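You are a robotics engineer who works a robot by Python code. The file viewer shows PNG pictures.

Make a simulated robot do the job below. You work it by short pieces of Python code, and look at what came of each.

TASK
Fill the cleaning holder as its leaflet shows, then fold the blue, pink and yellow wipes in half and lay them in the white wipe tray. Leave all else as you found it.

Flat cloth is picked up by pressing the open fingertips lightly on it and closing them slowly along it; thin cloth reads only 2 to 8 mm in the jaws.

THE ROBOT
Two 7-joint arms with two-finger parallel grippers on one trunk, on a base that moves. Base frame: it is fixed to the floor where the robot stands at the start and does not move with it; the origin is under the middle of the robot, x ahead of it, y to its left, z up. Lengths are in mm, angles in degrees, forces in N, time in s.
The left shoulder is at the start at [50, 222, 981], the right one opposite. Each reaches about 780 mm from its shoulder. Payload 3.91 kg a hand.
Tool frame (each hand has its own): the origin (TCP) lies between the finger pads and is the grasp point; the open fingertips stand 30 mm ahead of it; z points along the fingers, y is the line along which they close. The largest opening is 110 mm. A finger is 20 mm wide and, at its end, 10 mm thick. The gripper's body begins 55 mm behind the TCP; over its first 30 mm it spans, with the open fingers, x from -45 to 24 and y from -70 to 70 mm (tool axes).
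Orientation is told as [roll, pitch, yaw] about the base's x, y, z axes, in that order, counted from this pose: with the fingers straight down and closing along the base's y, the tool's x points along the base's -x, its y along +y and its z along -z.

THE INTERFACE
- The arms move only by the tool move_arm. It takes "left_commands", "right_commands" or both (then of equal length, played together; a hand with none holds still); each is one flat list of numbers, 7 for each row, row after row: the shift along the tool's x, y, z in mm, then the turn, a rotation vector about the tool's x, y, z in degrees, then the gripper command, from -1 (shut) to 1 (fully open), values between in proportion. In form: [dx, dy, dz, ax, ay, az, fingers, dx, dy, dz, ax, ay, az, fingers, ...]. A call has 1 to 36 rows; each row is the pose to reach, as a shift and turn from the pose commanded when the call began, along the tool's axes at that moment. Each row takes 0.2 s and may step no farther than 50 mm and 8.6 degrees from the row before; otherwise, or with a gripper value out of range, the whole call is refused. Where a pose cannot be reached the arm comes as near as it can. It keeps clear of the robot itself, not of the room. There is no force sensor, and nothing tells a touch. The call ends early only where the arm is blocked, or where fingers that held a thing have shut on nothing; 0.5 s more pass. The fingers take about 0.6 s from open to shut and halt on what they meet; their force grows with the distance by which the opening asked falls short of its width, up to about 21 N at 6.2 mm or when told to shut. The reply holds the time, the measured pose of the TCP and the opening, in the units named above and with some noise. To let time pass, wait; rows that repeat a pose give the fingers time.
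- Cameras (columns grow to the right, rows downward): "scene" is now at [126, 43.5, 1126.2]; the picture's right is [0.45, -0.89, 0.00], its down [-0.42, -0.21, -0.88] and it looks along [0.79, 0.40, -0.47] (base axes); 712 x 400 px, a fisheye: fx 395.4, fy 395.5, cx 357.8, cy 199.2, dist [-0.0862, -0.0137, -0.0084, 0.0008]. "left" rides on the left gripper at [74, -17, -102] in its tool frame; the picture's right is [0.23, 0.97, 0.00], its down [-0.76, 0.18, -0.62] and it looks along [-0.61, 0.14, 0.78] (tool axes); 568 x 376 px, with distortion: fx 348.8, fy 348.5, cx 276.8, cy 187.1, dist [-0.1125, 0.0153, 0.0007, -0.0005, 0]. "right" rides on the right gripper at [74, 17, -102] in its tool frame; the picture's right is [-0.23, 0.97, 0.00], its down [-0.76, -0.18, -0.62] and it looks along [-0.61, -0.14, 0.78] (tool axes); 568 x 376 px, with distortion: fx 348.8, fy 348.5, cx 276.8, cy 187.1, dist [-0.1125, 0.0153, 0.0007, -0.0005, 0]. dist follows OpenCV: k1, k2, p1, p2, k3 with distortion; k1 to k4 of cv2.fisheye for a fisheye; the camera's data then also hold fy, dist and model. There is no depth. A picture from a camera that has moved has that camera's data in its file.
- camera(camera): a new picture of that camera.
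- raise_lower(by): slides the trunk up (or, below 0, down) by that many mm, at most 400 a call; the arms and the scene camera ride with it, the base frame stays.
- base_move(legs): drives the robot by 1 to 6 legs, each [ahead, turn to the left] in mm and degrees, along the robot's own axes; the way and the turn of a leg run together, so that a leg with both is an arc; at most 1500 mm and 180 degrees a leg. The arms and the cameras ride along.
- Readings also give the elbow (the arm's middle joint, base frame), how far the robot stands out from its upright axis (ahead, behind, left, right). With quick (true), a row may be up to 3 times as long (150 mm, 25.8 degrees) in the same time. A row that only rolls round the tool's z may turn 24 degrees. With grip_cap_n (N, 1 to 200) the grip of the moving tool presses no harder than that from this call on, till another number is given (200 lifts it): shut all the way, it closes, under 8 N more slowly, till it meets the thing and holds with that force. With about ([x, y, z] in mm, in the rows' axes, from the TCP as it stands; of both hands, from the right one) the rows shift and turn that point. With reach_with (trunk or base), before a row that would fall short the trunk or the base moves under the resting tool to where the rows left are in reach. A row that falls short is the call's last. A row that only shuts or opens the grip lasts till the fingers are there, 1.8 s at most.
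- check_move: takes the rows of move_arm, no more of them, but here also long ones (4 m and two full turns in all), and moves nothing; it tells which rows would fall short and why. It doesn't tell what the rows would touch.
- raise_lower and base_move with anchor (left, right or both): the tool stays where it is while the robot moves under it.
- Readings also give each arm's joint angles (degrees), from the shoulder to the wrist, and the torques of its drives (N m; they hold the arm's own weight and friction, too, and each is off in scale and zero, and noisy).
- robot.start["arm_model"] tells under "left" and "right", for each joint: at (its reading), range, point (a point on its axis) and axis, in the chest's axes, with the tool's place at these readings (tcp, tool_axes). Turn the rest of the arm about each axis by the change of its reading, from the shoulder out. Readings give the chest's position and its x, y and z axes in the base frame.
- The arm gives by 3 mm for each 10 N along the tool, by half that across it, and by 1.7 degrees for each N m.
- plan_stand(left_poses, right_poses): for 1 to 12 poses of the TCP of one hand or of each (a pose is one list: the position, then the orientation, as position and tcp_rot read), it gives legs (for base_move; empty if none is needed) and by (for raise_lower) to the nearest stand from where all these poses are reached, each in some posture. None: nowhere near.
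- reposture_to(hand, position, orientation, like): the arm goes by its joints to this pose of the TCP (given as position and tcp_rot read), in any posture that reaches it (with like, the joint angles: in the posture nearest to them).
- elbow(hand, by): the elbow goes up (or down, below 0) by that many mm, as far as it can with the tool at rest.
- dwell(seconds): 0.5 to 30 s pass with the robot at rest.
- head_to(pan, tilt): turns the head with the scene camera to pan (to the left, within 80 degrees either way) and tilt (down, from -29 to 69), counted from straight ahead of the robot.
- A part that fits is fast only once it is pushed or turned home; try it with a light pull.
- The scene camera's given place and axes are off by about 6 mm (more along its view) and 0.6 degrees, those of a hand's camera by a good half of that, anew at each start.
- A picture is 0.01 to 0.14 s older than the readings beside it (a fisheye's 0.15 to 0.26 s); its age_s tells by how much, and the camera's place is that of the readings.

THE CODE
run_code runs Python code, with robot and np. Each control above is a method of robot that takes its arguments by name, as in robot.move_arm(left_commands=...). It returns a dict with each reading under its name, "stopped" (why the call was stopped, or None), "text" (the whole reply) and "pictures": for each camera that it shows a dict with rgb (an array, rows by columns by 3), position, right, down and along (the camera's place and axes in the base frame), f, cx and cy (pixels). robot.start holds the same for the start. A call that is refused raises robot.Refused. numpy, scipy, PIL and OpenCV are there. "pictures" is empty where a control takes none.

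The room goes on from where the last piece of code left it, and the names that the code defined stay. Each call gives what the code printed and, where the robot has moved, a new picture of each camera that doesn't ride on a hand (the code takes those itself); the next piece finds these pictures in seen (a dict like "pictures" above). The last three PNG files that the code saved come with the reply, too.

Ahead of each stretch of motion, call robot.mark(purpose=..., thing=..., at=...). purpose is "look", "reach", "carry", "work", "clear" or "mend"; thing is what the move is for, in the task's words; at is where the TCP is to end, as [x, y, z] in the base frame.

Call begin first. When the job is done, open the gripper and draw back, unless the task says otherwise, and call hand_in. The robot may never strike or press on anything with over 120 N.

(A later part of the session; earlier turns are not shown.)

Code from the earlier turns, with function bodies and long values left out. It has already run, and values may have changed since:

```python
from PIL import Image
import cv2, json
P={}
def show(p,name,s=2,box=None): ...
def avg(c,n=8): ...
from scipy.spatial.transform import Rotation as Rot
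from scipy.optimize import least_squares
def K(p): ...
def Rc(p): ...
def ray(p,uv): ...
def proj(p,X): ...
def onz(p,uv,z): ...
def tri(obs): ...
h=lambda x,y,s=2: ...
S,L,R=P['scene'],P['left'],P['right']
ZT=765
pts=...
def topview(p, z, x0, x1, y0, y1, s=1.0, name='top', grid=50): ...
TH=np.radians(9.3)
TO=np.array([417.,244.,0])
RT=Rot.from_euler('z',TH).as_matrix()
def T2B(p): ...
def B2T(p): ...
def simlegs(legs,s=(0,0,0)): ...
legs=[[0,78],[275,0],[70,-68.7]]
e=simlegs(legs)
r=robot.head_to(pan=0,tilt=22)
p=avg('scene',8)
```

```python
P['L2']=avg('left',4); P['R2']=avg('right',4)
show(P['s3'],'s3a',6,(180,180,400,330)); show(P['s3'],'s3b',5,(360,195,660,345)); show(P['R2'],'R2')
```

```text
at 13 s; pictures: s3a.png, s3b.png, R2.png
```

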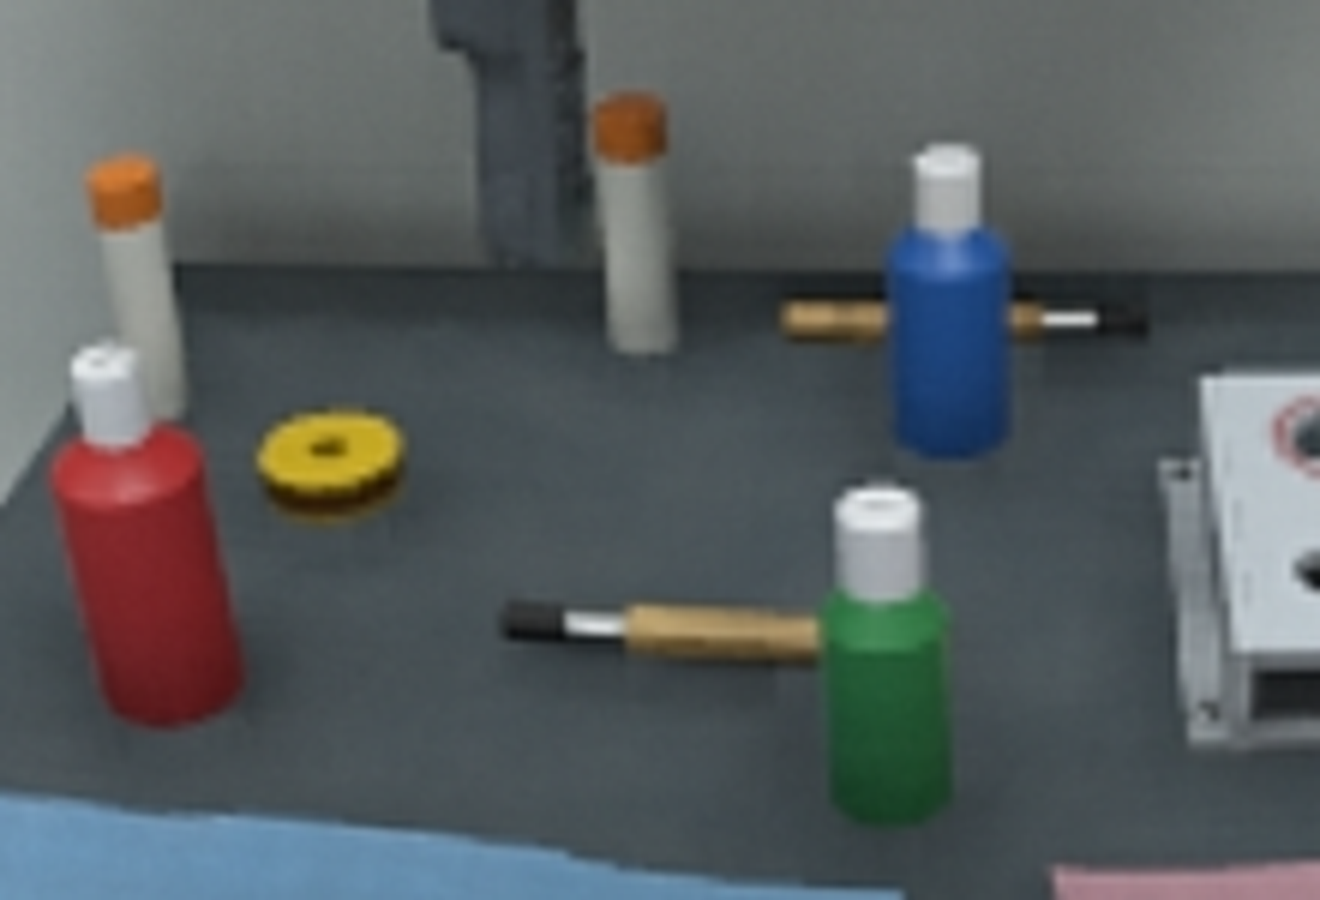

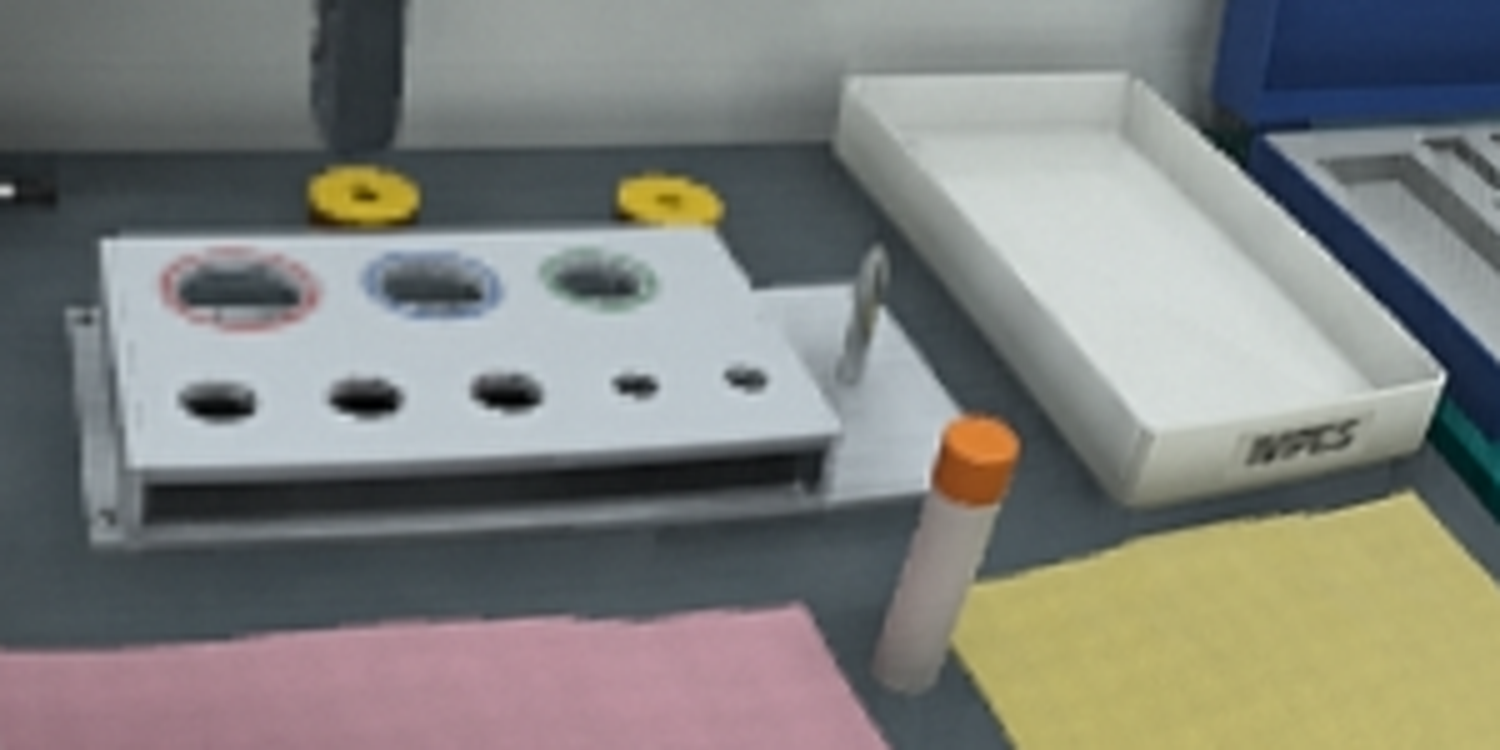

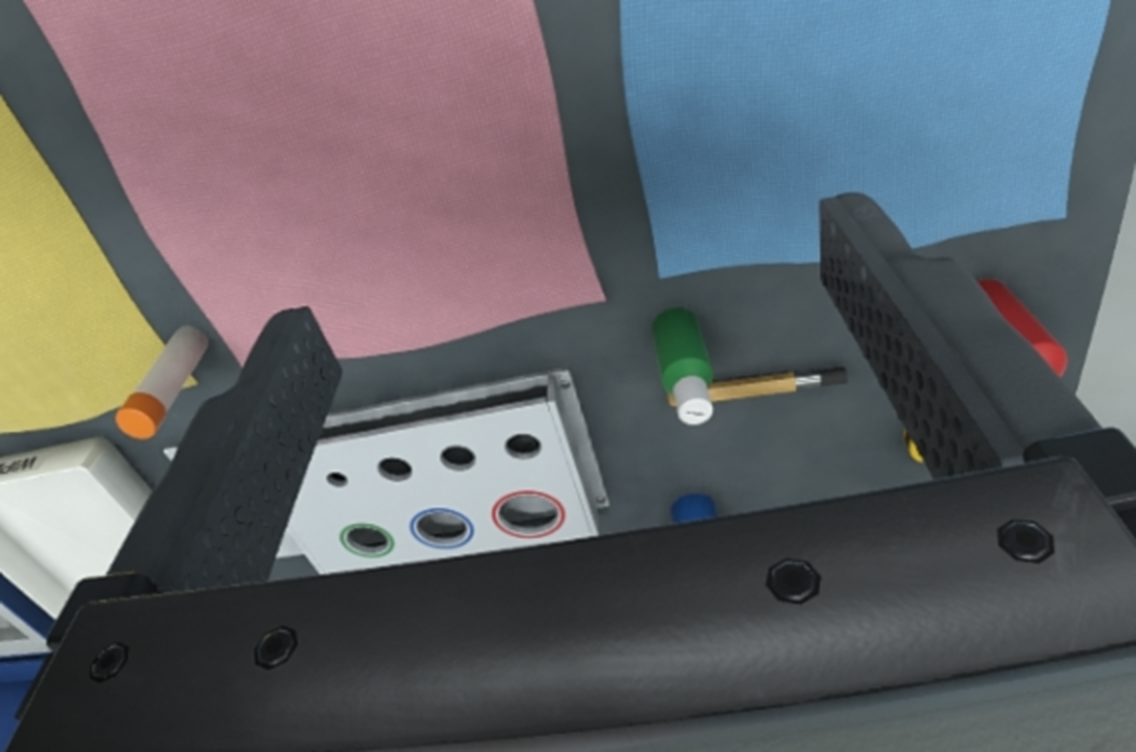

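```python
show(P['L2'],'L2'); show(P['s1'],'s1b',4,(170,210,470,400))
PIC={}  # name -> (pic, cam, stand)
def addpic(n,p,cam,stand): PIC[n]=(p,cam,stand)
addpic('S',P['scene'],'scene',0); addpic('s1',P['s1'],'scene',0); addpic('s2',P['s2'],'scene',0); addpic('L',P['left'],'left',0); addpic('R',P['right'],'right',0)
addpic('s3',P['s3'],'scene',1); addpic('R2',P['R2'],'right',1); addpic('L2',P['L2'],'left',1)
OBS=[]
def ob(pic,s,x0,y0,d,w=1.0):
    for k,(x,y) in d.items(): OBS.append((pic,k,np.array([(x+.5)/s-.5+x0,(y+.5)/s-.5+y0]),w))
ob('S',2,0,0,{'yFL':(919,671),'yFR':(1251,692),'yBL':(945,459),'yBR':(1195,492),'pFR':(853,657),'pFL':(492,574),'bFR':(431,561),'bFL':(238,482),'pBL':(629,408),'pBR':(898,450),'bBR':(593,405),'bBL':(398,367),'tabFL':(205,493),'tabBL':(511,272),'shFL':(421,42),'shFR':(862,24)})
ob('S',5,200,100,{'hR':(908,318),'hB':(1066,340),'hG':(1213,359),'h1':(826,381),'h2':(942,396),'h3':(1060,412),'h4':(1175,429),'h5':(1279,443),'t3':(1338,470),'gT':(501,274),'bT':(687,121),'rT':(121,173),'t1':(208,99),'t2':(529,87),'d1':(298,271),'d2':(1097,291),'d3':(1366,339),'pegB':(1427,490),'br1tip':(343,364),'br2tip':(858,263),'br2end':(618,236),'br1end':(596,402)})
ob('R',2,0,0,{'yFL':(700,117),'yFR':(309,283),'yBL':(795,437),'yBR':(493,527),'pFR':(780,92),'t3':(848,481),'pBR':(848,421)})
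ob('L',2,0,0,{'pFL':(453,318),'bFR':(555,313),'bFL':(1035,360),'tabFL':(1101,315)})
ob('s2',2,0,0,{'yFL':(896,126),'yFR':(1244,236),'pFR':(826,107),'pFL':(451,62),'bFR':(390,66),'bFL':(198,66),'tabFL':(168,91)})
ob('s3',2,0,0,{'bBL':(344,622),'bBR':(661,657),'pBL':(711,649),'pBR':(1042,631),'yBR':(1285,587),'yFR':(1389,738),'shFL':(315,143),'shFR':(929,126)})
ob('s3',6,180,180,{'gT':(879,504),'bT':(946,157),'rT':(104,360),'t1':(123,172),'t2':(630,105),'d1':(330,447),'br1tip':(501,620),'br2tip':(1148,320),'br2end':(782,320)})
ob('s3',5,360,195,{'hR':(241,289),'hB':(432,285),'hG':(598,280),'h1':(218,401),'h2':(365,396),'h3':(507,391),'h4':(635,385),'h5':(746,378),'t3':(981,438),'d2':(364,192),'d3':(670,199),'pegB':(846,381),'trFL':(1150,431),'trFR':(1447,375),'trBL':(845,76),'trBR':(1133,72)})
ob('S',2,0,0,{'trFL':(1054,433),'trFR':(1220,452),'trBL':(1034,311),'trBR':(1153,323)},0.6)
ob('R2',2,0,0,{'pBL':(606,301),'bBR':(660,278),'bBL':(1066,217),'yBL':(198,384),'hR':(528,514),'hB':(442,528),'hG':(367,539),'h1':(523,445),'h2':(457,457),'h3':(394,468),'h4':(336,479),'t3':(136,422),'gT':(695,411),'br1tip':(846,375),'br1end':(668,398)})
PLANE={k:('tab',0.5) for k in ['yFL','yFR','yBL','yBR','pFR','pFL','pBL','pBR','bFR','bFL','bBR','bBL']}
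PLANE.update({k:('tab',0) for k in ['tabFL','tabBL']}); PLANE.update({k:('top',0) for k in ['hR','hB','hG','h1','h2','h3','h4','h5']})
PLANE.update({k:('tube',0) for k in ['t1','t2','t3']}); PLANE.update({k:('disc',0) for k in ['d1','d2','d3']}); PLANE.update({k:('tray',0) for k in ['trFL','trFR','trBL','trBR']})
PLANE.update({k:('tab',7) for k in ['br1tip','br1end','br2tip','br2end']})
STANDC={0:np.array([0,0,0.]),1:np.array([108.3,310.8,0])}
CAL={c:np.zeros(6) for c in ['scene','left','right']}; STE={0:np.zeros(3),1:np.zeros(3)}
def corr(p,cal,st=None,sc=None):
    q=dict(p); M=Rc(p)
    pos=p['position']+cal[:3]@M
    M=(M.T@Rot.from_rotvec(np.radians(cal[3:])).as_matrix()).T
    if st is not None:
        Rz=Rot.from_euler('z',st[2],degrees=True).as_matrix()
        pos=Rz@(pos-sc)+sc+np.array([st[0],st[1],0]); M=M@Rz.T
    q['position']=pos; q['right'],q['down'],q['along']=M
    return q
PT={}
def BA(ref,extra=None,verbose=True,stsig=(3,3,.2)):
    names=sorted({o[1] for o in OBS}); pl=sorted({PLANE[n][0] for n in names if n in PLANE}); sts=[s for s in STANDC if s!=ref]
    X0=[]
    for n in names:
        oo=[(PIC[o[0]][0],o[2]) for o in OBS if o[1]==n]
        X0.append(PT[n] if n in PT else (tri(oo)[0] if len(oo)>1 else onz(oo[0][0],oo[0][1],790)))
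    X0=np.array(X0); cams=list(CAL); pics=sorted({o[0] for o in OBS})
    x0=np.r_[np.concatenate([CAL[c] for c in cams]),np.zeros(3*len(sts)),[np.mean([X0[i,2] for i,n in enumerate(names) if PLANE.get(n,('',))[0]==g]) for g in pl],np.zeros(6*len(pics)),X0.ravel()]
    idx={n:i for i,n in enumerate(names)}
    G={pn:([idx[o[1]] for o in OBS if o[0]==pn],np.array([o[2] for o in OBS if o[0]==pn]),np.array([o[3] for o in OBS if o[0]==pn])) for pn in pics}
    def un(x):
        cal={c:x[6*i:6*i+6] for i,c in enumerate(cams)}; k=18
        st={s:x[k+3*i:k+3*i+3] for i,s in enumerate(sts)}; st[ref]=np.zeros(3); k+=3*len(sts)
        z=dict(zip(pl,x[k:k+len(pl)])); k+=len(pl)
        pe={pn:x[k+6*i:k+6*i+6] for i,pn in enumerate(pics)}; k+=6*len(pics)
        return cal,st,z,pe,x[k:].reshape(-1,3)
    def f(x,det=False):
        cal,st,z,pe,X=un(x); r=[];D={}
        for pn in pics:
            p,c,s=PIC[pn]; q=corr(p,cal[c]+pe[pn],st[s],STANDC[s]); e=proj(q,X[G[pn][0]])-G[pn][1]; D[pn]=(e,q)
            r.append((e*G[pn][2][:,None]).ravel()/.5); r.append(pe[pn]/np.array([.5,.5,.5,.07,.07,.07]))
        if det: return D
        for c in cams: r.append(cal[c]/(np.array([4,4,6,.5,.5,.5])*(1 if c=='scene' else .6)))
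        for s in sts: r.append(st[s]/np.array(stsig))
        r.append([(X[idx[n],2]-z[PLANE[n][0]]-PLANE[n][1])/.3 for n in names if n in PLANE])
        if extra: r.append(extra({n:X[idx[n]] for n in names},z))
        return np.concatenate(r)
    s=least_squares(f,x0,loss='soft_l1',f_scale=2,x_scale='jac',max_nfev=40)
    cal,st,z,pe,X=un(s.x); CAL.update(cal); STE.update(st); PT.update({n:X[idx[n]] for n in names})
    D=f(s.x,True)
    if verbose:
        print('cal',cal,'\nst',st,'\nz',z)
        for pn in pics:
            e=D[pn][0]; print(pn,'rms',np.sqrt((e**2).mean()).round(2),[(names[i],e[j].round(1).tolist()) for j,i in enumerate(G[pn][0]) if np.abs(e[j]).max()>1.2])
    return z,{pn:D[pn][1] for pn in pics}
Z,CP=BA(1)
for n in PT: print(n,PT[n].round(1),B2T(PT[n]).round(1))
```

```text
cal {'scene': array([ 0.87, -5.72, -5.87, -0.1 , -0.01, -0.39]), 'left': array([ 0.77,  0.62,  2.66, -0.07, -0.1 , -0.13]), 'right': array([-1.12, -1.68, -2.23,  0.11, -0.05,  0.11])} 
st {0: array([ 0.01, -0.21, -0.17]), 1: array([0., 0., 0.])} 
z {'disc': np.float64(793.1910065814691), 'tab': np.float64(780.4863921511584), 'top': np.float64(814.56724893074), 'tray': np.float64(818.0688736341377), 'tube': np.float64(863.9001125496379)}
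L rms 0.22 []
R rms 0.25 []
R2 rms 0.2 []
S rms 0.72 [('shFR', [-0.1, 2.5]), ('trFL', [0.6, -3.5]), ('trFR', [-0.6, -1.2]), ('trBL', [0.0, -1.3]), ('trBR', [2.1, 3.4])]
s2 rms 0.21 []
s3 rms 0.28 []
bBL [617.9 683.5 781. ] [269.2 401.3 781. ]
bBR [647.9 434.1 781. ] [258.6 150.2 781. ]
bFL [367.9 655.1 781. ] [ 18.  413.7 781. ]
bFR [397.7 406.9 781.1] [  7.3 163.9 781.1]
bT [866.5 467.9 870.9] [479.7 148.3 870.9]
br1end [739.8 441.1 787.5] [350.4 142.3 787.5]
br1tip [726.5 562.5 787.5] [356.9 264.3 787.5]
br2end [913.2 535.1 787.5] [536.7 207.1 787.5]
br2tip [935.9 414.9 787.4] [539.7  84.8 787.4]
d1 [792.4 645.1 793.2] [435.3 335.2 793.2]
d2 [942.8 293.9 793.2] [527.  -35.8 793.2]
d3 [953.  165.9 793.2] [ 516.3 -163.7  793.2]
gT [683.1 444.3 864.8] [294.9 154.7 864.8]
h1 [750.6 341.6 814.6] [345.   42.4 814.6]
h2 [758.9 296.  814.6] [345.8  -3.9 814.6]
h3 [766.7 250.6 814.6] [346.2 -50.  814.6]
h4 [774.8 207.  814.6] [347.1 -94.3 814.6]
h5 [781.5 167.9 814.6] [ 347.4 -134.   814.6]
hB [833.1 272.5 814.5] [415.2 -39.2 814.5]
hG [843.4 212.1 814.6] [ 415.6 -100.3  814.6]
hR [821.4 338.3 814.6] [414.3  27.7 814.6]
pBL [662.  401.1 781. ] [267.2 115.5 781. ]
pBR [703.1 154.  781.1] [ 267.8 -135.1  781.1]
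pFL [411.9 360.1 780.9] [ 13.7 115.4 780.9]
pFR [454.7 112.8 781. ] [  16.  -135.6  781. ]
pegB [829.9 113.8 785.2] [ 386.4 -195.3  785.2]
rT [683.1 646.8 878.7] [327.7 354.5 878.7]
shFL [ 747.4  737.2 1132.2] [ 405.7  433.3 1132.2]
shFR [ 874.8  263.  1130.4] [ 454.8  -55.2 1130.4]
t1 [823.5 726.1 863.9] [479.1 410.  863.9]
t2 [904.8 580.1 863.9] [535.7 252.9 863.9]
t3 [670.6 126.2 863.9] [ 231.2 -157.3  863.9]
tabBL [924.  773.2 780.5] [585.9 440.3 780.5]
tabFL [334.6 673.1 780.5] [-12.  436.8 780.5]
trBL [1035.8   71.9  818.1] [ 582.8 -269.8  818.1]
trBR [1066.5  -95.   818.2] [ 586.2 -439.5  818.2]
trFL [744.2  23.4 818.1] [ 287.3 -270.5  818.1]
trFR [ 778.1 -147.1  818. ] [ 293.1 -444.3  818. ]
yBL [709.6 114.4 780.9] [ 267.9 -175.1  780.9]
yBR [ 755.2 -130.8  781. ] [ 273.2 -424.5  781. ]
yFL [459.1  70.2 781. ] [  13.4 -178.4  781. ]
yFR [ 505.5 -175.9  781. ] [  19.5 -428.7  781. ]
at 13 s; pictures: L2.png, s1b.png
```

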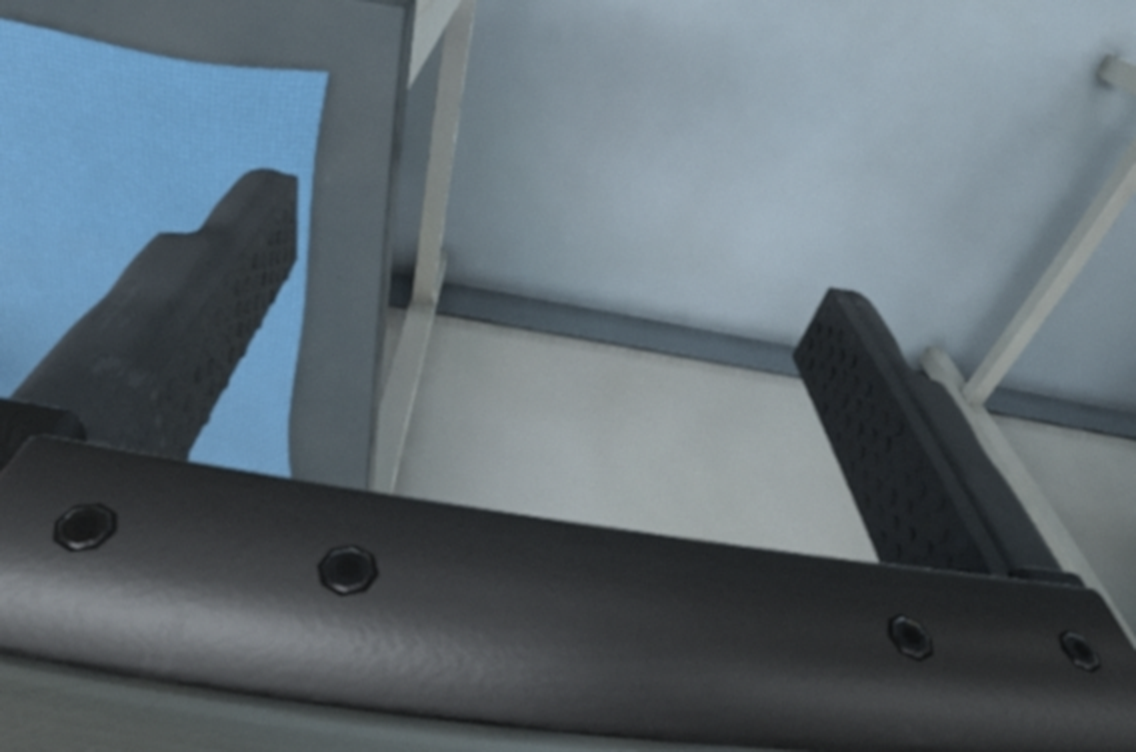

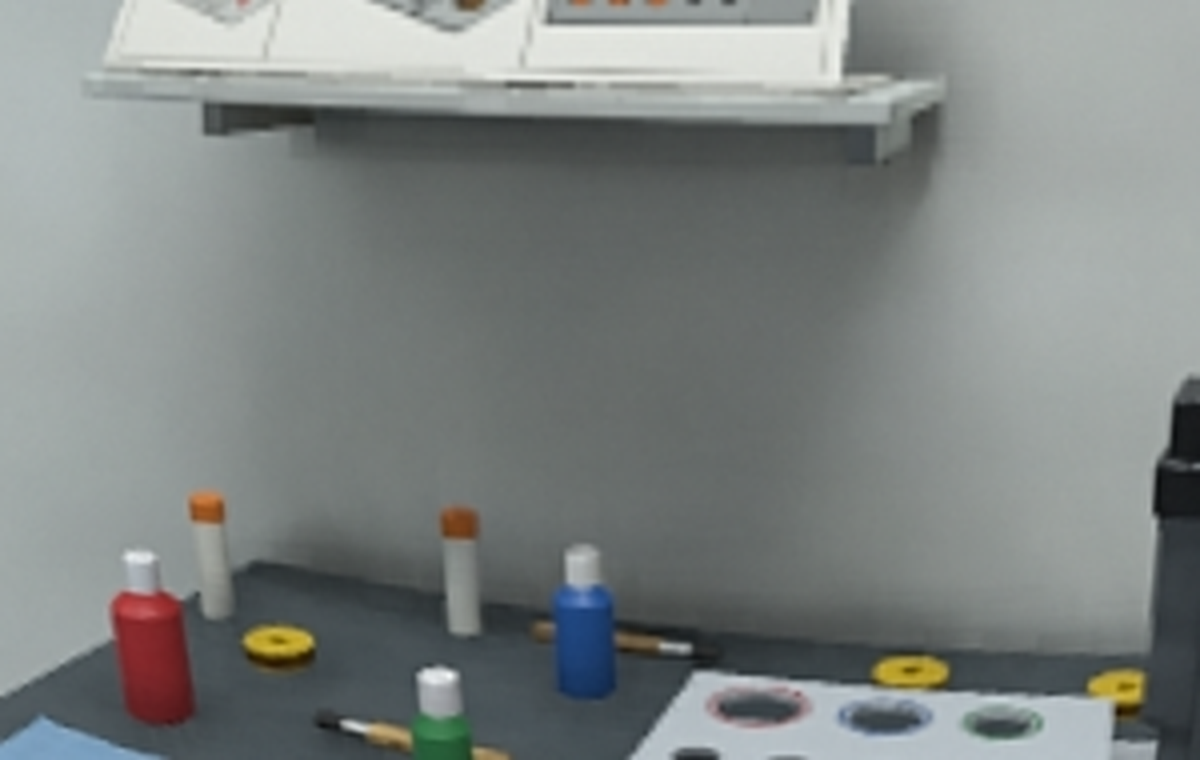

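```python
OBS[:]=[o for o in OBS if not (o[0]=='S' and o[1] in('trFL','trBR','shFR','trFR','trBL'))]
ob('S',2,0,0,{'trFL':(1050,424),'trBR':(1155,326),'trFR':(1219,450),'trBL':(1034,310)},0.2)
ob('s1',4,170,210,{'shFL':(85,95),'shFR':(893,124),'t1':(206,496),'t2':(459,512),'gT':(437,675),'bT':(582,550),'rT':(141,556),'hR':(759,706),'hB':(884,715),'hG':(1002,721),'d1':(279,639),'d2':(911,669),'tabBL':(255,562),'bBL':(43,716)})
ob('L2',2,0,0,{'bFL':(329,72)})
Z,CP=BA(1)
TH=np.radians(9.8); RT=Rot.from_euler('z',TH).as_matrix(); TO=np.r_[PT['tabFL'][:2],0]+RT@np.array([0,-450,0])
for n in PT: print(n,B2T(PT[n]).round(1),end='; ')
print()
for uv in [(445,285),(620,314),(795,344),(1100,402)]: print('skirt',B2T(onz(CP['L2'],h(*uv),0)))
def onplane(p,uv,n,p0):
    d=ray(p,uv)[0]; o=p['position']; return o+d*((np.array(p0)-o)@n)/(d@n)
for uv in [(946/4+170,90/4+210)]:
    vv=B2T(PT['shFR'])[1]; print('shelf back',B2T(onplane(CP['s1'],uv,RT[:,1],PT['shFR'])))
print('legs',B2T([385,650,0]),B2T([515,-165,0]),'robot',B2T([108.3,310.8,0]))
AM=robot.start['arm_model']
def fk(hand,q,full=False):
    m=AM[hand]; Rm=np.eye(3); t=np.zeros(3); pts=[]; axs=[]
    for i in range(7):
        a=np.array(m['axis'][i]); a=a/np.linalg.norm(a); p=np.array(m['point'][i])
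        pts.append(Rm@p+t); axs.append(Rm@a)
        th=np.radians(q[i]-m['at'][i]); Kx=np.array([[0,-a[2],a[1]],[a[2],0,-a[0]],[-a[1],a[0],0]])
        Ri=np.eye(3)+np.sin(th)*Kx+(1-np.cos(th))*Kx@Kx
        t=t+Rm@(p-Ri@p); Rm=Rm@Ri
    pos=Rm@np.array(m['tcp'])+t; Rt=Rm@np.array(m['tool_axes']).T
    return (pos,Rt,np.array(pts),np.array(axs)) if full else (pos,Rt)
for hand in ['left','right']:
    pos,Rt,pts,axs=fk(hand,np.zeros(7),True); print(hand,pos,'\n',Rt,'\n',pts,'\n',axs)
```

```text
cal {'scene': array([-0.1 , -5.56, -6.38, -0.06,  0.09, -0.4 ]), 'left': array([ 0.47,  0.88,  2.73, -0.07, -0.1 , -0.16]), 'right': array([-0.94, -2.13, -3.11,  0.02, -0.09,  0.13])} 
st {0: array([-1.18, -0.62, -0.15]), 1: array([0., 0., 0.])} 
z {'disc': np.float64(793.9664189561576), 'tab': np.float64(781.0413735311928), 'top': np.float64(815.1336262352714), 'tray': np.float64(821.72686183562), 'tube': np.float64(864.6455801780866)}
L rms 0.22 []
L2 rms 0.04 []
R rms 0.26 []
R2 rms 0.21 []
S rms 0.49 [('trFL', [1.6, -0.1]), ('trBR', [1.2, 1.8]), ('trFR', [-1.8, -1.1]), ('trBL', [-0.7, -1.2])]
s1 rms 0.34 []
s2 rms 0.22 []
s3 rms 0.21 []
bBL [282.3 412.6 781.6]; bBR [269.2 161.9 781.6]; bFL [ 29.7 426.7 781.5]; bFR [ 17.  177.5 781.7]; bT [488.9 157.7 872.2]; br1end [361.  153.2 788.1]; br1tip [368.6 274.9 788. ]; br2end [548.  216.  788.1]; br2tip [550.1  93.7 788. ]; d1 [447.2 344.7 794. ]; d2 [536.2 -27.  794. ]; d3 [ 524.4 -154.8  794. ]; gT [305.8 166.1 865.1]; h1 [354.7  53.2 815.1]; h2 [355.1   6.9 815.2]; h3 [355.1 -39.3 815.2]; h4 [355.6 -83.6 815.1]; h5 [ 355.7 -123.3  815.1]; hB [424.4 -29.1 815.1]; hG [424.5 -90.6 815.1]; hR [424.   37.7 815.1]; pBL [277.5 127.  781.6]; pBR [ 275.8 -123.5  781.6]; pFL [ 23.1 129.1 781.5]; pFR [  23.3 -121.8  781.6]; pegB [ 394.2 -185.1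  785.8]; rT [339.7 365.  879.4]; shFL [ 408.6  437.6 1131.9]; shFR [ 406.4  -28.6 1130.7]; t1 [491.7 419.5 864.7]; t2 [546.9 261.8 864.7]; t3 [ 238.9 -145.3  864.6]; tabBL [596.5 450.2 781. ]; tabFL [ -0. 450. 781.]; trBL [ 584.9 -258.8  821.7]; trBR [ 586.  -429.9  821.7]; trFL [ 291.6 -256.7  821.7]; trFR [ 295.  -427.7  821.7]; yBL [ 275.5 -163.7  781.5]; yBR [ 278.8 -413.6  781.5]; yFL [  20.4 -164.5  781.5]; yFR [  24.3 -415.2  781.5]; 
skirt [609.9  442.14   0.  ]
skirt [602.36 759.35   0.  ]
skirt [ 593.95 1101.62    0.  ]
skirt [ 582.81 1834.63    0.  ]
shelf back [ 617.5   -28.61 1135.5 ]
legs [ 47.41 419.46   0.  ] [  36.79 -405.78    0.  ] robot [-282.98  132.3     0.  ]
left [  50.05  222.14 -775.74] 
 [[-1. -0.  0.]
 [-0.  1. -0.]
 [-0. -0. -1.]] 
 [[  50.    157.8     0.  ]
 [  50.    222.2     0.  ]
 [  50.01  222.14  -89.34]
 [  69.99  222.16 -297.66]
 [  50.02  222.15 -389.88]
 [  50.05  222.15 -585.74]
 [  50.04  222.18 -640.74]] 
 [[ 0. -1.  0.]
 [ 1.  0.  0.]
 [-0. -0.  1.]
 [-0. -1.  0.]
 [-0.  0.  1.]
 [ 0. -1.  0.]
 [-0.  0.  1.]]
right [  50.   -222.11 -775.64] 
 [[-1. -0. -0.]
 [-0.  1.  0.]
 [ 0.  0. -1.]] 
 [[  50.   -157.8     0.  ]
 [  50.   -222.2     0.  ]
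 [  50.06 -222.26  -89.3 ]
 [  70.06 -222.23 -297.62]
 [  50.03 -222.18 -389.84]
 [  50.01 -222.18 -585.64]
 [  50.03 -222.16 -640.64]] 
 [[ 0. -1.  0.]
 [-1.  0.  0.]
 [-0.  0. -1.]
 [ 0. -1. -0.]
 [-0.  0. -1.]
 [ 0. -1. -0.]
 [-0.  0. -1.]]
at 13 s; pictures: none, as the robot has not moved
```

```python
R0=np.diag([-1.,1,-1])
def rpy2R(r): return Rot.from_euler('xyz',r,degrees=True).as_matrix()@R0
def R2rpy(Rm): return Rot.from_matrix(Rm@R0.T).as_euler('xyz',degrees=True)
def Rz(a): return Rot.from_euler('z',a,degrees=True).as_matrix()
def Rx(a): return Rot.from_euler('x',a,degrees=True).as_matrix()
def Ry(a): return Rot.from_euler('y',a,degrees=True).as_matrix()
def O(psi,t,top=True):
    t=np.radians(t); z=np.array([np.sin(t),0,-np.cos(t)]); x=np.array([np.cos(t),0,np.sin(t)])*(1 if top else -1)
    return Rz(psi)@np.c_[x,np.cross(z,x),z]
LIM=np.array(AM['left']['range'])
def ik(hand,pos,Rt,q0,it=80,w=0.0):
    q=np.array(q0,float); mid=LIM.mean(1); half=(LIM[:,1]-LIM[:,0])/2
    for k in range(it):
        p,Rm,pts,axs=fk(hand,q,True)
        e=np.r_[pos-p,Rot.from_matrix(Rt@Rm.T).as_rotvec()*200]
        J=np.r_[np.cross(axs,p-pts).T,axs.T*200]
        Ji=J.T@np.linalg.inv(J@J.T+25*np.eye(6))
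        dq=np.degrees(Ji@e)
        if w and k<it-10: dq+=(np.eye(7)-Ji@J)@(-w*((q-mid)/half)**3*10)
        m=np.abs(dq).max()
        if m>12: dq*=12/m
        q=np.clip(q+dq,LIM[:,0]+1,LIM[:,1]-1)
        if not w and np.abs(e).max()<.05: break
    p,Rm,pts,axs=fk(hand,q,True)
    return q,np.linalg.norm(np.r_[pos-p,Rot.from_matrix(Rt@Rm.T).as_rotvec()*200]),pts
def inchest(pT,RTl,st,zc=980.5):
    M=Rz(st[2]); return M.T@(np.array(pT,float)-np.array([st[0],st[1],zc])),M.T@RTl
st=(-190,10,-30)
poses={'green':([306,166,850],O(0,35)),'hG':([424,-91,900],O(-10,35)),'blue':([489,158,850],O(0,35)),'red':([340,365,860],O(10,35)),'hR':([424,38,860],O(0,35)),
't1':([492,420,855],O(10,35)),'t2':([547,262,855],O(0,35)),'t3':([239,-145,855],O(-15,35)),'h1':([355,53,860],O(0,35)),
'br1':([365,222,810],O(-90,20,False)),'h4':([333,-84,855],O(0,70)),'br2':([545,146,810],Ry(-5)@O(90,15,False)),'h5':([333,-123,855],O(0,75)),
'd1':([440,345,810],O(10,25)),'d2':([530,-27,810],O(-10,25)),'d3':([520,-155,810],O(-20,25)),'peg':([390,-185,870],O(-20,25))}
for seed in ([60,60,-40,70,-60,60,20],[60,60,-40,70,120,-60,-150],[60,60,-40,70,-120,-60,150]):
    q=np.array(seed,float); print('seed',seed)
    for n,(p_,R_) in poses.items():
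        pc,Rcx=inchest(p_,R_,st); q2,e,pts=ik('left',pc,Rcx,seed,w=.5)
        print('  ',n,q2.round(0),round(e,1),'elbow',(Rz(st[2])@pts[3]+[st[0],st[1],980]).round(0))
```

```text
seed [60, 60, -40, 70, -60, 60, 20]
   green [  40.   99.  -36.  141. -117.   79.   79.] 0.0 elbow [ 103.  439. 1018.]
   hG [ 103.   39.  -94.   91. -114.   83.   73.] 0.0 elbow [ 257.  209. 1032.]
   blue [  77.   74.  -69.   97. -120.   77.   54.] 0.0 elbow [190. 372. 964.]
   red [  51.  129.  -64.  122. -101.   47.   51.] 0.0 elbow [ -24.  452. 1096.]
   hR [  91.   61.  -84.  107. -122.   88.   76.] 0.0 elbow [230. 312. 984.]
   t1 [ 33. 102. -40.  79. -94.  53.  27.] 0.0 elbow [  99.  439. 1030.]
   t2 [  75.   77.  -65.   77. -113.   69.   31.] 0.0 elbow [180. 383. 966.]
   t3 [ 107.   26. -101.  117. -112.   89.  106.] 0.0 elbow [ 251.  143. 1055.]
   h1 [  88.   66.  -81.  124. -121.   94.   84.] 0.0 elbow [216. 338. 979.]
   br1 [ 39.  95. -41.  98. -70.  76. 122.] 0.0 elbow [ 116.  433. 1000.]
   h4 [ 101.   31. -114.  120. -152.  106.  120.] 0.0 elbow [ 260.  165. 1022.]
   br2 [  93.   39.  -96.   35. -101.   92.  -64.] 0.0 elbow [261. 205. 992.]
   h5 [ 103.   20. -119.  112. -150.  106.  125.] 0.0 elbow [ 251.  113. 1035.]
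   d1 [ 30. 103. -41.  95. -96.  59.  42.] 0.0 elbow [  98.  438. 1035.]
   d2 [  90.   39.  -90.   62. -107.   72.   46.] 0.0 elbow [261. 205. 981.]
   d3 [  91.   16.  -92.   36. -102.   68.   34.] 0.0 elbow [248.  84. 983.]
   peg [ 101.   23.  -96.   75. -102.   79.   64.] 0.0 elbow [ 253.  124. 1033.]
seed [60, 60, -40, 70, 120, -60, -150]
   green [  38.   99.  -35.  141.   63.  -79. -100.] 0.0 elbow [ 103.  439. 1020.]
   hG [  97.   39.  -86.   91.   62.  -87. -109.] 0.0 elbow [ 260.  207. 1010.]
   blue [  74.   74.  -66.   97.   59.  -77. -127.] 0.0 elbow [190. 371. 961.]
   red [  51.  128.  -64.  122.   79.  -47. -129.] 0.0 elbow [ -24.  453. 1093.]
   hR [  87.   60.  -79.  107.   57.  -89. -105.] 0.0 elbow [231. 311. 974.]
   t1 [  44.  100.  -47.   79.   83.  -56. -153.] 0.0 elbow [  99.  441. 1016.]
   t2 [  72.   77.  -61.   77.   66.  -69. -149.] 0.0 elbow [180. 383. 963.]
   t3 [103.  27. -97. 117.  66. -93. -75.] 0.0 elbow [ 255.  144. 1039.]
   h1 [ 86.  66. -78. 124.  58. -95. -96.] 0.0 elbow [216. 337. 975.]
   br1 [ 46.  94. -47.  98. 110. -77. -58.] 0.0 elbow [116. 434. 995.]
   h4 [  69.   34.  -80.  120.    3. -114.  -89.] 0.0 elbow [249. 187. 891.]
   br2 [  95.   39. -101.   36.   83.  -91. -171.] 252.3 elbow [261. 205. 997.]
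   h5 [  62.   25.  -74.  112.  -11. -113.  -97.] 0.0 elbow [233. 149. 853.]
   d1 [  38.  101.  -47.   95.   82.  -62. -138.] 0.0 elbow [  97.  441. 1023.]
   d2 [  84.   39.  -78.   62.   65.  -77. -136.] 0.0 elbow [261. 203. 959.]
   d3 [  85.   15.  -74.   36.   63.  -73. -148.] 0.0 elbow [246.  81. 962.]
   peg [  95.   23.  -85.   75.   70.  -85. -118.] 0.0 elbow [ 257.  123. 1004.]
seed [60, 60, -40, 70, -120, -60, 150]
   green [  15.  113.  -18.  141. -114.   65.   86.] 0.0 elbow [  95.  422. 1090.]
   hG [ 166.  -14. -146.  119. -156.  -16.  171.] 371.4 elbow [  -3.   62. 1253.]
   blue [ -38.  146.  -25.  102. -142.   -7.  152.] 153.5 elbow [ 191.  247. 1161.]
   red [  -4.  146.  -58.  123. -112.   -4.   89.] 65.2 elbow [  77.  321. 1216.]
   hR [ -35.  146.  -13.  114. -136.   -4.  171.] 224.1 elbow [ 186.  246. 1168.]
   t1 [ -39.  146.  -54.   79. -125.  -29.  122.] 11.8 elbow [ 192.  254. 1157.]
   t2 [ -42.  146.  -32.   79. -154.  -21.  149.] 61.5 elbow [ 202.  243. 1148.]
   t3 [ 115.   24. -110.  117. -108.   82.  109.] 0.0 elbow [ 238.  140. 1092.]
   h1 [ -25.  146.  -10.  125. -123.   -2.  156.] 192.6 elbow [ 154.  264. 1193.]
   br1 [ -47.  146.  -52.  108. -114.  -60.  171.] 141.6 elbow [ 212.  242. 1133.]
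   h4 [  65.   33.  -75.  120.   -1. -114.  -93.] 0.0 elbow [243. 187. 874.]
   br2 [  76.   13.   33.   35.  -46. -101.   86.] 0.0 elbow [248. 103. 926.]
   h5 [  71.   27.  -84.  112.   -2. -114.  -87.] 0.0 elbow [248. 148. 891.]
   d1 [ -35.  146.  -45.   96. -144.  -20.  139.] 46.5 elbow [ 182.  258. 1168.]
   d2 [ 157.    9. -146.  109. -163.  -27.  171.] 485.6 elbow [  94.  142. 1247.]
   d3 [ 138.   -1. -146.   77. -163.  -36.  171.] 399.9 elbow [ 140.   57. 1189.]
   peg [ 154.  -18. -146.   99. -159.  -30.  171.] 335.6 elbow [  29.   19. 1225.]
at 13 s; pictures: none, as the robot has not moved
```

```python
import time
ST={'r':r}; CMD={}; GR={'left':1.0,'right':1.0}
def meas(hand,r=None):
    r=r or ST['r']; return np.array(r[hand+'_position'],float),rpy2R(r[hand+'_tcp_rot'])
def upd(r,sync=True):
    ST['r']=r
    if sync:
        for hd in('left','right'): CMD[hd]=meas(hd)
    return r
upd(robot.camera(camera='scene'))
def g_(mm): return float(np.clip(mm/55-1,-1,1))
def slerp(A,B,s): return A@Rot.from_rotvec(Rot.from_matrix(A.T@B).as_rotvec()*s).as_matrix()
def ang(A,B): return np.degrees(np.linalg.norm(Rot.from_matrix(A.T@B).as_rotvec()))
def mix(a,b,s): return {hd:(a[hd][0]+(b[hd][0]-a[hd][0])*s,slerp(a[hd][1],b[hd][1],s),a[hd][2]+(b[hd][2]-a[hd][2])*s) for hd in a}
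def dist(a,b): return max(max(np.linalg.norm(a[hd][0]-b[hd][0]),ang(a[hd][1],b[hd][1])*5.8) for hd in a)
def plan(wps,acc=16.,start=None):
    """wps: list of dict(left=(pT,RT_,mm or None), right=..., v=mm/row, b=blend mm); table frame"""
    hands=[hd for hd in('left','right') if any(hd in w for w in wps)]
    N=[start or {hd:(CMD[hd][0],CMD[hd][1],GR[hd]) for hd in hands}]
    for w in wps:
        n={}
        for hd in hands:
            pr=N[-1][hd]
            if hd in w:
                p_,R_,o_=w[hd]; n[hd]=(pr[0] if p_ is None else T2B(p_),pr[1] if R_ is None else RT@R_,pr[2] if o_ is None else g_(o_))
            else: n[hd]=pr
        N.append(n)
    Ls=[max(dist(N[i],N[i+1]),1e-6) for i in range(len(wps))]
    D=[N[0]];V=[wps[0].get('v',44)]; cur=N[0]
    for i,w in enumerate(wps):
        v=w.get('v',44); last=i==len(wps)-1
        b=0 if last else w.get('b',25)
        b1=min(b,Ls[i]*.49); b2=0 if last else min(b,Ls[i+1]*.49)
        A=mix(N[i],N[i+1],1-b1/Ls[i]); n=max(2,int(dist(cur,A)/2))
        for k in range(1,n+1): D.append(mix(cur,A,k/n)); V.append(v)
        cur=A
        if b>0:
            C=mix(N[i+1],N[i+2],b2/Ls[i+1]); n=max(4,int((b1+b2)/2)); v2=wps[i+1].get('v',44)
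            for k in range(1,n+1):
                s=k/n; D.append(mix(mix(A,N[i+1],s),mix(N[i+1],C,s),s)); V.append(min(v+(v2-v)*s,max(12,np.sqrt(acc*(b1+b2)))))
            cur=C
        elif not last: V[-1]=3
    ds=np.array([max(dist(D[i],D[i+1]),1e-4) for i in range(len(D)-1)]); V=np.array(V,float); V[0]=min(V[0],4);V[-1]=min(V[-1],2)
    for i in range(len(ds)): V[i+1]=min(V[i+1],np.sqrt(V[i]**2+2*acc*ds[i]))
    for i in range(len(ds))[::-1]: V[i]=min(V[i],np.sqrt(V[i+1]**2+2*acc*ds[i]))
    t=np.r_[0,np.cumsum(2*ds/(V[1:]+V[:-1]))]; n=max(1,int(np.ceil(t[-1]))); out=[]
    for k in range(1,n+1):
        tk=t[-1]*k/n; i=min(np.searchsorted(t,tk)-1,len(ds)-1); out.append(mix(D[i],D[i+1],min(1,(tk-t[i])/(t[i+1]-t[i]))))
    return out
def rows(seq,hd):
    p0,Rm=CMD[hd]; out=[]
    for s in seq: out+=list(Rm.T@(s[hd][0]-p0))+list(np.degrees(Rot.from_matrix(Rm.T@s[hd][1]).as_rotvec()))+[s[hd][2]]
    return [float(x) for x in out]
def rep(hands=('left',)):
    r=ST['r']
    for hd in hands:
        p_,R_=meas(hd); print(hd,'t',r['t'],'T',B2T(p_).round(1),'err',((p_-CMD[hd][0])@RT).round(1),'ang',round(ang(R_,CMD[hd][1]),2),'open',r[hd+'_opening'],'q',r[hd+'_joint angles'],'elb',B2T(r[hd+'_elbow']).round(0),'zc',r['chest position'][2])
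def run(seq,**kw):
    hands=list(seq[0]); nch=int(np.ceil(len(seq)/36)); sz=int(np.ceil(len(seq)/nch))
    for i in range(0,len(seq),sz):
        ch=seq[i:i+sz]; r=robot.move_arm(**{hd+'_commands':rows(ch,hd) for hd in hands},**kw); ST['r']=r
        for hd in hands: CMD[hd]=ch[-1][hd][:2]; GR[hd]=ch[-1][hd][2]
        if r['stopped'] or max(np.linalg.norm(meas(hd)[0]-CMD[hd][0]) for hd in hands)>8:
            print('STOP',r['stopped'],r['text']); rep(hands); raise RuntimeError('stopped')
    rep(hands); return r
def chk(seq):
    k=max(1,int(np.ceil(len(seq)/36))); s=seq[::-1][::k][::-1]
    t=robot.check_move(**{hd+'_commands':rows(s,hd) for hd in seq[0]})['text']; print(len(seq),'rows:',t[:600]); return t
def go(wps,**kw): return run(plan(wps),**kw)
def grip(hd,mm,n=1,**kw): return run([{hd:(CMD[hd][0],CMD[hd][1],g_(mm))}]*n,**kw)
def mark(purpose,thing,pT): robot.mark(purpose=purpose,thing=thing,at=[float(x) for x in T2B(pT).round(1)])
def chest(): 
    r=ST['r']; return np.array(r['chest position'],float),np.array(r['chest axes'],float).T
def C2T(pc,Rcx):
    c,M=chest(); return B2T(c+M@np.array(pc,float)),RT.T@M@Rcx
# right hand aside
pT,RTt=C2T([330,-290,20],R0)
mark('clear','right hand out of the view',pT)
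seq=plan([dict(right=(pT,RTt,None))]); chk(seq); run(seq)
st=(-200,10,-30)
pc,Rcx=inchest([295,166,1000],O(-10,25),st); q,e,_=ik('left',pc,Rcx,[40,99,-36,130,-110,70,79],w=.3); print(pc,q,e)
pT,RTt=C2T(pc,Rcx); print(pT)
r=upd(robot.head_to(pan=7,tilt=-5))
p=avg('scene',12); P['s4']=p; show(p,'s4',5,(210,40,510,260))
```

```text
Traceback (most recent call last):
  File "code12", line 11, in <module>
    upd(robot.camera(camera='scene'))
    ~~~^^^^^^^^^^^^^^^^^^^^^^^^^^^^^^
  File "code12", line 9, in upd
    for hd in('left','right'): CMD[hd]=meas(hd)
                                       ~~~~^^^^
  File "code12", line 5, in meas
    r=r or ST['r']; return np.array(r[hand+'_position'],float),rpy2R(r[hand+'_tcp_rot'])
                                    ~^^^^^^^^^^^^^^^^^^
KeyError: 'left_position'
at 13 s; pictures: none, as the robot has not moved
```

```python
print(r['left_position'],r['right_position']); upd(r)
def g_(mm): return float(np.clip(mm/55-1,-1,1))
def slerp(A,B,s): return A@Rot.from_rotvec(Rot.from_matrix(A.T@B).as_rotvec()*s).as_matrix()
def ang(A,B): return np.degrees(np.linalg.norm(Rot.from_matrix(A.T@B).as_rotvec()))
def mix(a,b,s): return {hd:(a[hd][0]+(b[hd][0]-a[hd][0])*s,slerp(a[hd][1],b[hd][1],s),a[hd][2]+(b[hd][2]-a[hd][2])*s) for hd in a}
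def dist(a,b): return max(max(np.linalg.norm(a[hd][0]-b[hd][0]),ang(a[hd][1],b[hd][1])*5.8) for hd in a)
def plan(wps,acc=16.,start=None):
    hands=[hd for hd in('left','right') if any(hd in w for w in wps)]
    N=[start or {hd:(CMD[hd][0],CMD[hd][1],GR[hd]) for hd in hands}]
    for w in wps:
        n={}
        for hd in hands:
            pr=N[-1][hd]
            if hd in w:
                p_,R_,o_=w[hd]; n[hd]=(pr[0] if p_ is None else T2B(p_),pr[1] if R_ is None else RT@R_,pr[2] if o_ is None else g_(o_))
            else: n[hd]=pr
        N.append(n)
    Ls=[max(dist(N[i],N[i+1]),1e-6) for i in range(len(wps))]
    D=[N[0]];V=[wps[0].get('v',44)]; cur=N[0]
    for i,w in enumerate(wps):
        v=w.get('v',44); last=i==len(wps)-1
        b=0 if last else w.get('b',25)
        b1=min(b,Ls[i]*.49); b2=0 if last else min(b,Ls[i+1]*.49)
        A=mix(N[i],N[i+1],1-b1/Ls[i]); n=max(4,int(dist(cur,A)/2))
        for k in range(1,n+1): D.append(mix(cur,A,k/n)); V.append(v)
        cur=A
        if b>0:
            C=mix(N[i+1],N[i+2],b2/Ls[i+1]); n=max(4,int((b1+b2)/2)); v2=wps[i+1].get('v',44)
            for k in range(1,n+1):
                s=k/n; D.append(mix(mix(A,N[i+1],s),mix(N[i+1],C,s),s)); V.append(min(v+(v2-v)*s,max(12,np.sqrt(acc*(b1+b2)))))
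            cur=C
        elif not last: V[-1]=min(V[-1],3)
    ds=np.array([max(dist(D[i],D[i+1]),1e-4) for i in range(len(D)-1)]); V=np.array(V,float); V[0]=min(V[0],4);V[-1]=min(V[-1],2)
    for i in range(len(ds)): V[i+1]=min(V[i+1],np.sqrt(V[i]**2+2*acc*ds[i]))
    for i in range(len(ds))[::-1]: V[i]=min(V[i],np.sqrt(V[i+1]**2+2*acc*ds[i]))
    t=np.r_[0,np.cumsum(2*ds/(V[1:]+V[:-1]))]; n=max(1,int(np.ceil(t[-1]))); out=[]
    for k in range(1,n+1):
        tk=t[-1]*k/n; i=min(np.searchsorted(t,tk)-1,len(ds)-1); out.append(mix(D[i],D[i+1],min(1,(tk-t[i])/(t[i+1]-t[i]))))
    return out
def rows(seq,hd):
    p0,Rm=CMD[hd]; out=[]
    for s in seq: out+=list(Rm.T@(s[hd][0]-p0))+list(np.degrees(Rot.from_matrix(Rm.T@s[hd][1]).as_rotvec()))+[float(np.clip(s[hd][2],-1,1))]
    return [float(x) for x in out]
def rep(hands=('left',)):
    r=ST['r']
    for hd in hands:
        p_,R_=meas(hd); print(hd,'t',r['t'],'T',B2T(p_).round(1),'err',((p_-CMD[hd][0])@RT).round(1),'ang',round(ang(R_,CMD[hd][1]),2),'open',r[hd+'_opening'],'q',r[hd+'_joint angles'],'elb',B2T(r[hd+'_elbow']).round(0),'zc',r['chest position'][2])
def run(seq,**kw):
    hands=list(seq[0]); nch=int(np.ceil(len(seq)/36)); sz=int(np.ceil(len(seq)/nch))
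    for i in range(0,len(seq),sz):
        ch=seq[i:i+sz]; r=robot.move_arm(**{hd+'_commands':rows(ch,hd) for hd in hands},**kw); ST['r']=r
        for hd in hands: CMD[hd]=ch[-1][hd][:2]; GR[hd]=ch[-1][hd][2]
        if r['stopped'] or max(np.linalg.norm(meas(hd)[0]-CMD[hd][0]) for hd in hands)>8:
            print('STOP',r['stopped'],r['text']); rep(hands); raise RuntimeError('stopped')
    rep(hands); return r
def chk(seq):
    k=max(1,int(np.ceil(len(seq)/36))); s=seq[::-1][::k][::-1]
    t=robot.check_move(**{hd+'_commands':rows(s,hd) for hd in seq[0]})['text']; print(len(seq),'rows:',t[:600]); return t
def go(wps,**kw): return run(plan(wps),**kw)
def grip(hd,mm,n=1,**kw): return run([{hd:(CMD[hd][0],CMD[hd][1],g_(mm))}]*n,**kw)
def mark(purpose,thing,pT): robot.mark(purpose=purpose,thing=thing,at=[float(x) for x in T2B(pT).round(1)])
def chest(): 
    r=ST['r']; return np.array(r['chest position'],float),np.array(r['chest axes'],float).T
def C2T(pc,Rcx):
    c,M=chest(); u,s,vt=np.linalg.svd(M); M=u@vt; return B2T(c+M@np.array(pc,float)),RT.T@M@Rcx
pT,RTt=C2T([330,-290,20],R0)
mark('look','leaflet (right hand out of the view)',pT)
seq=plan([dict(right=(pT,RTt,None))]); chk(seq); run(seq)
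st=(-200,10,-30)
pc,Rcx=inchest([295,166,1000],O(-10,25),st); q,e,_=ik('left',pc,Rcx,[40,99,-36,130,-110,70,79],w=.3); print(pc,q,e)
pT,RTt=C2T(pc,Rcx); print(pT)
r=upd(robot.head_to(pan=7,tilt=-5))
p=avg('scene',12); P['s4']=p; show(p,'s4',5,(210,40,510,260))
```

```text
[337.1, 735.0, 953.5] [505.5, 380.0, 1046.8]
10 rows: every row is in reach
right t 15.2 T [  43.2 -162.4 1000.2] err [-0.1 -0.4 -0.3] ang 0.31 open 109.9 q [141.8, 65.4, -107.9, 113.2, -58.7, 108.6, -130.6] elb [-147. -355. 1088.] zc 980.4
[350.68 382.6   19.5 ] [ 96.14  81.55 -53.16 120.78 -88.94 113.18  55.47] 1.7737229704585214e-13
[ 72.7  510.34 999.9 ]
at 17 s; pictures: scene, s4.png
```

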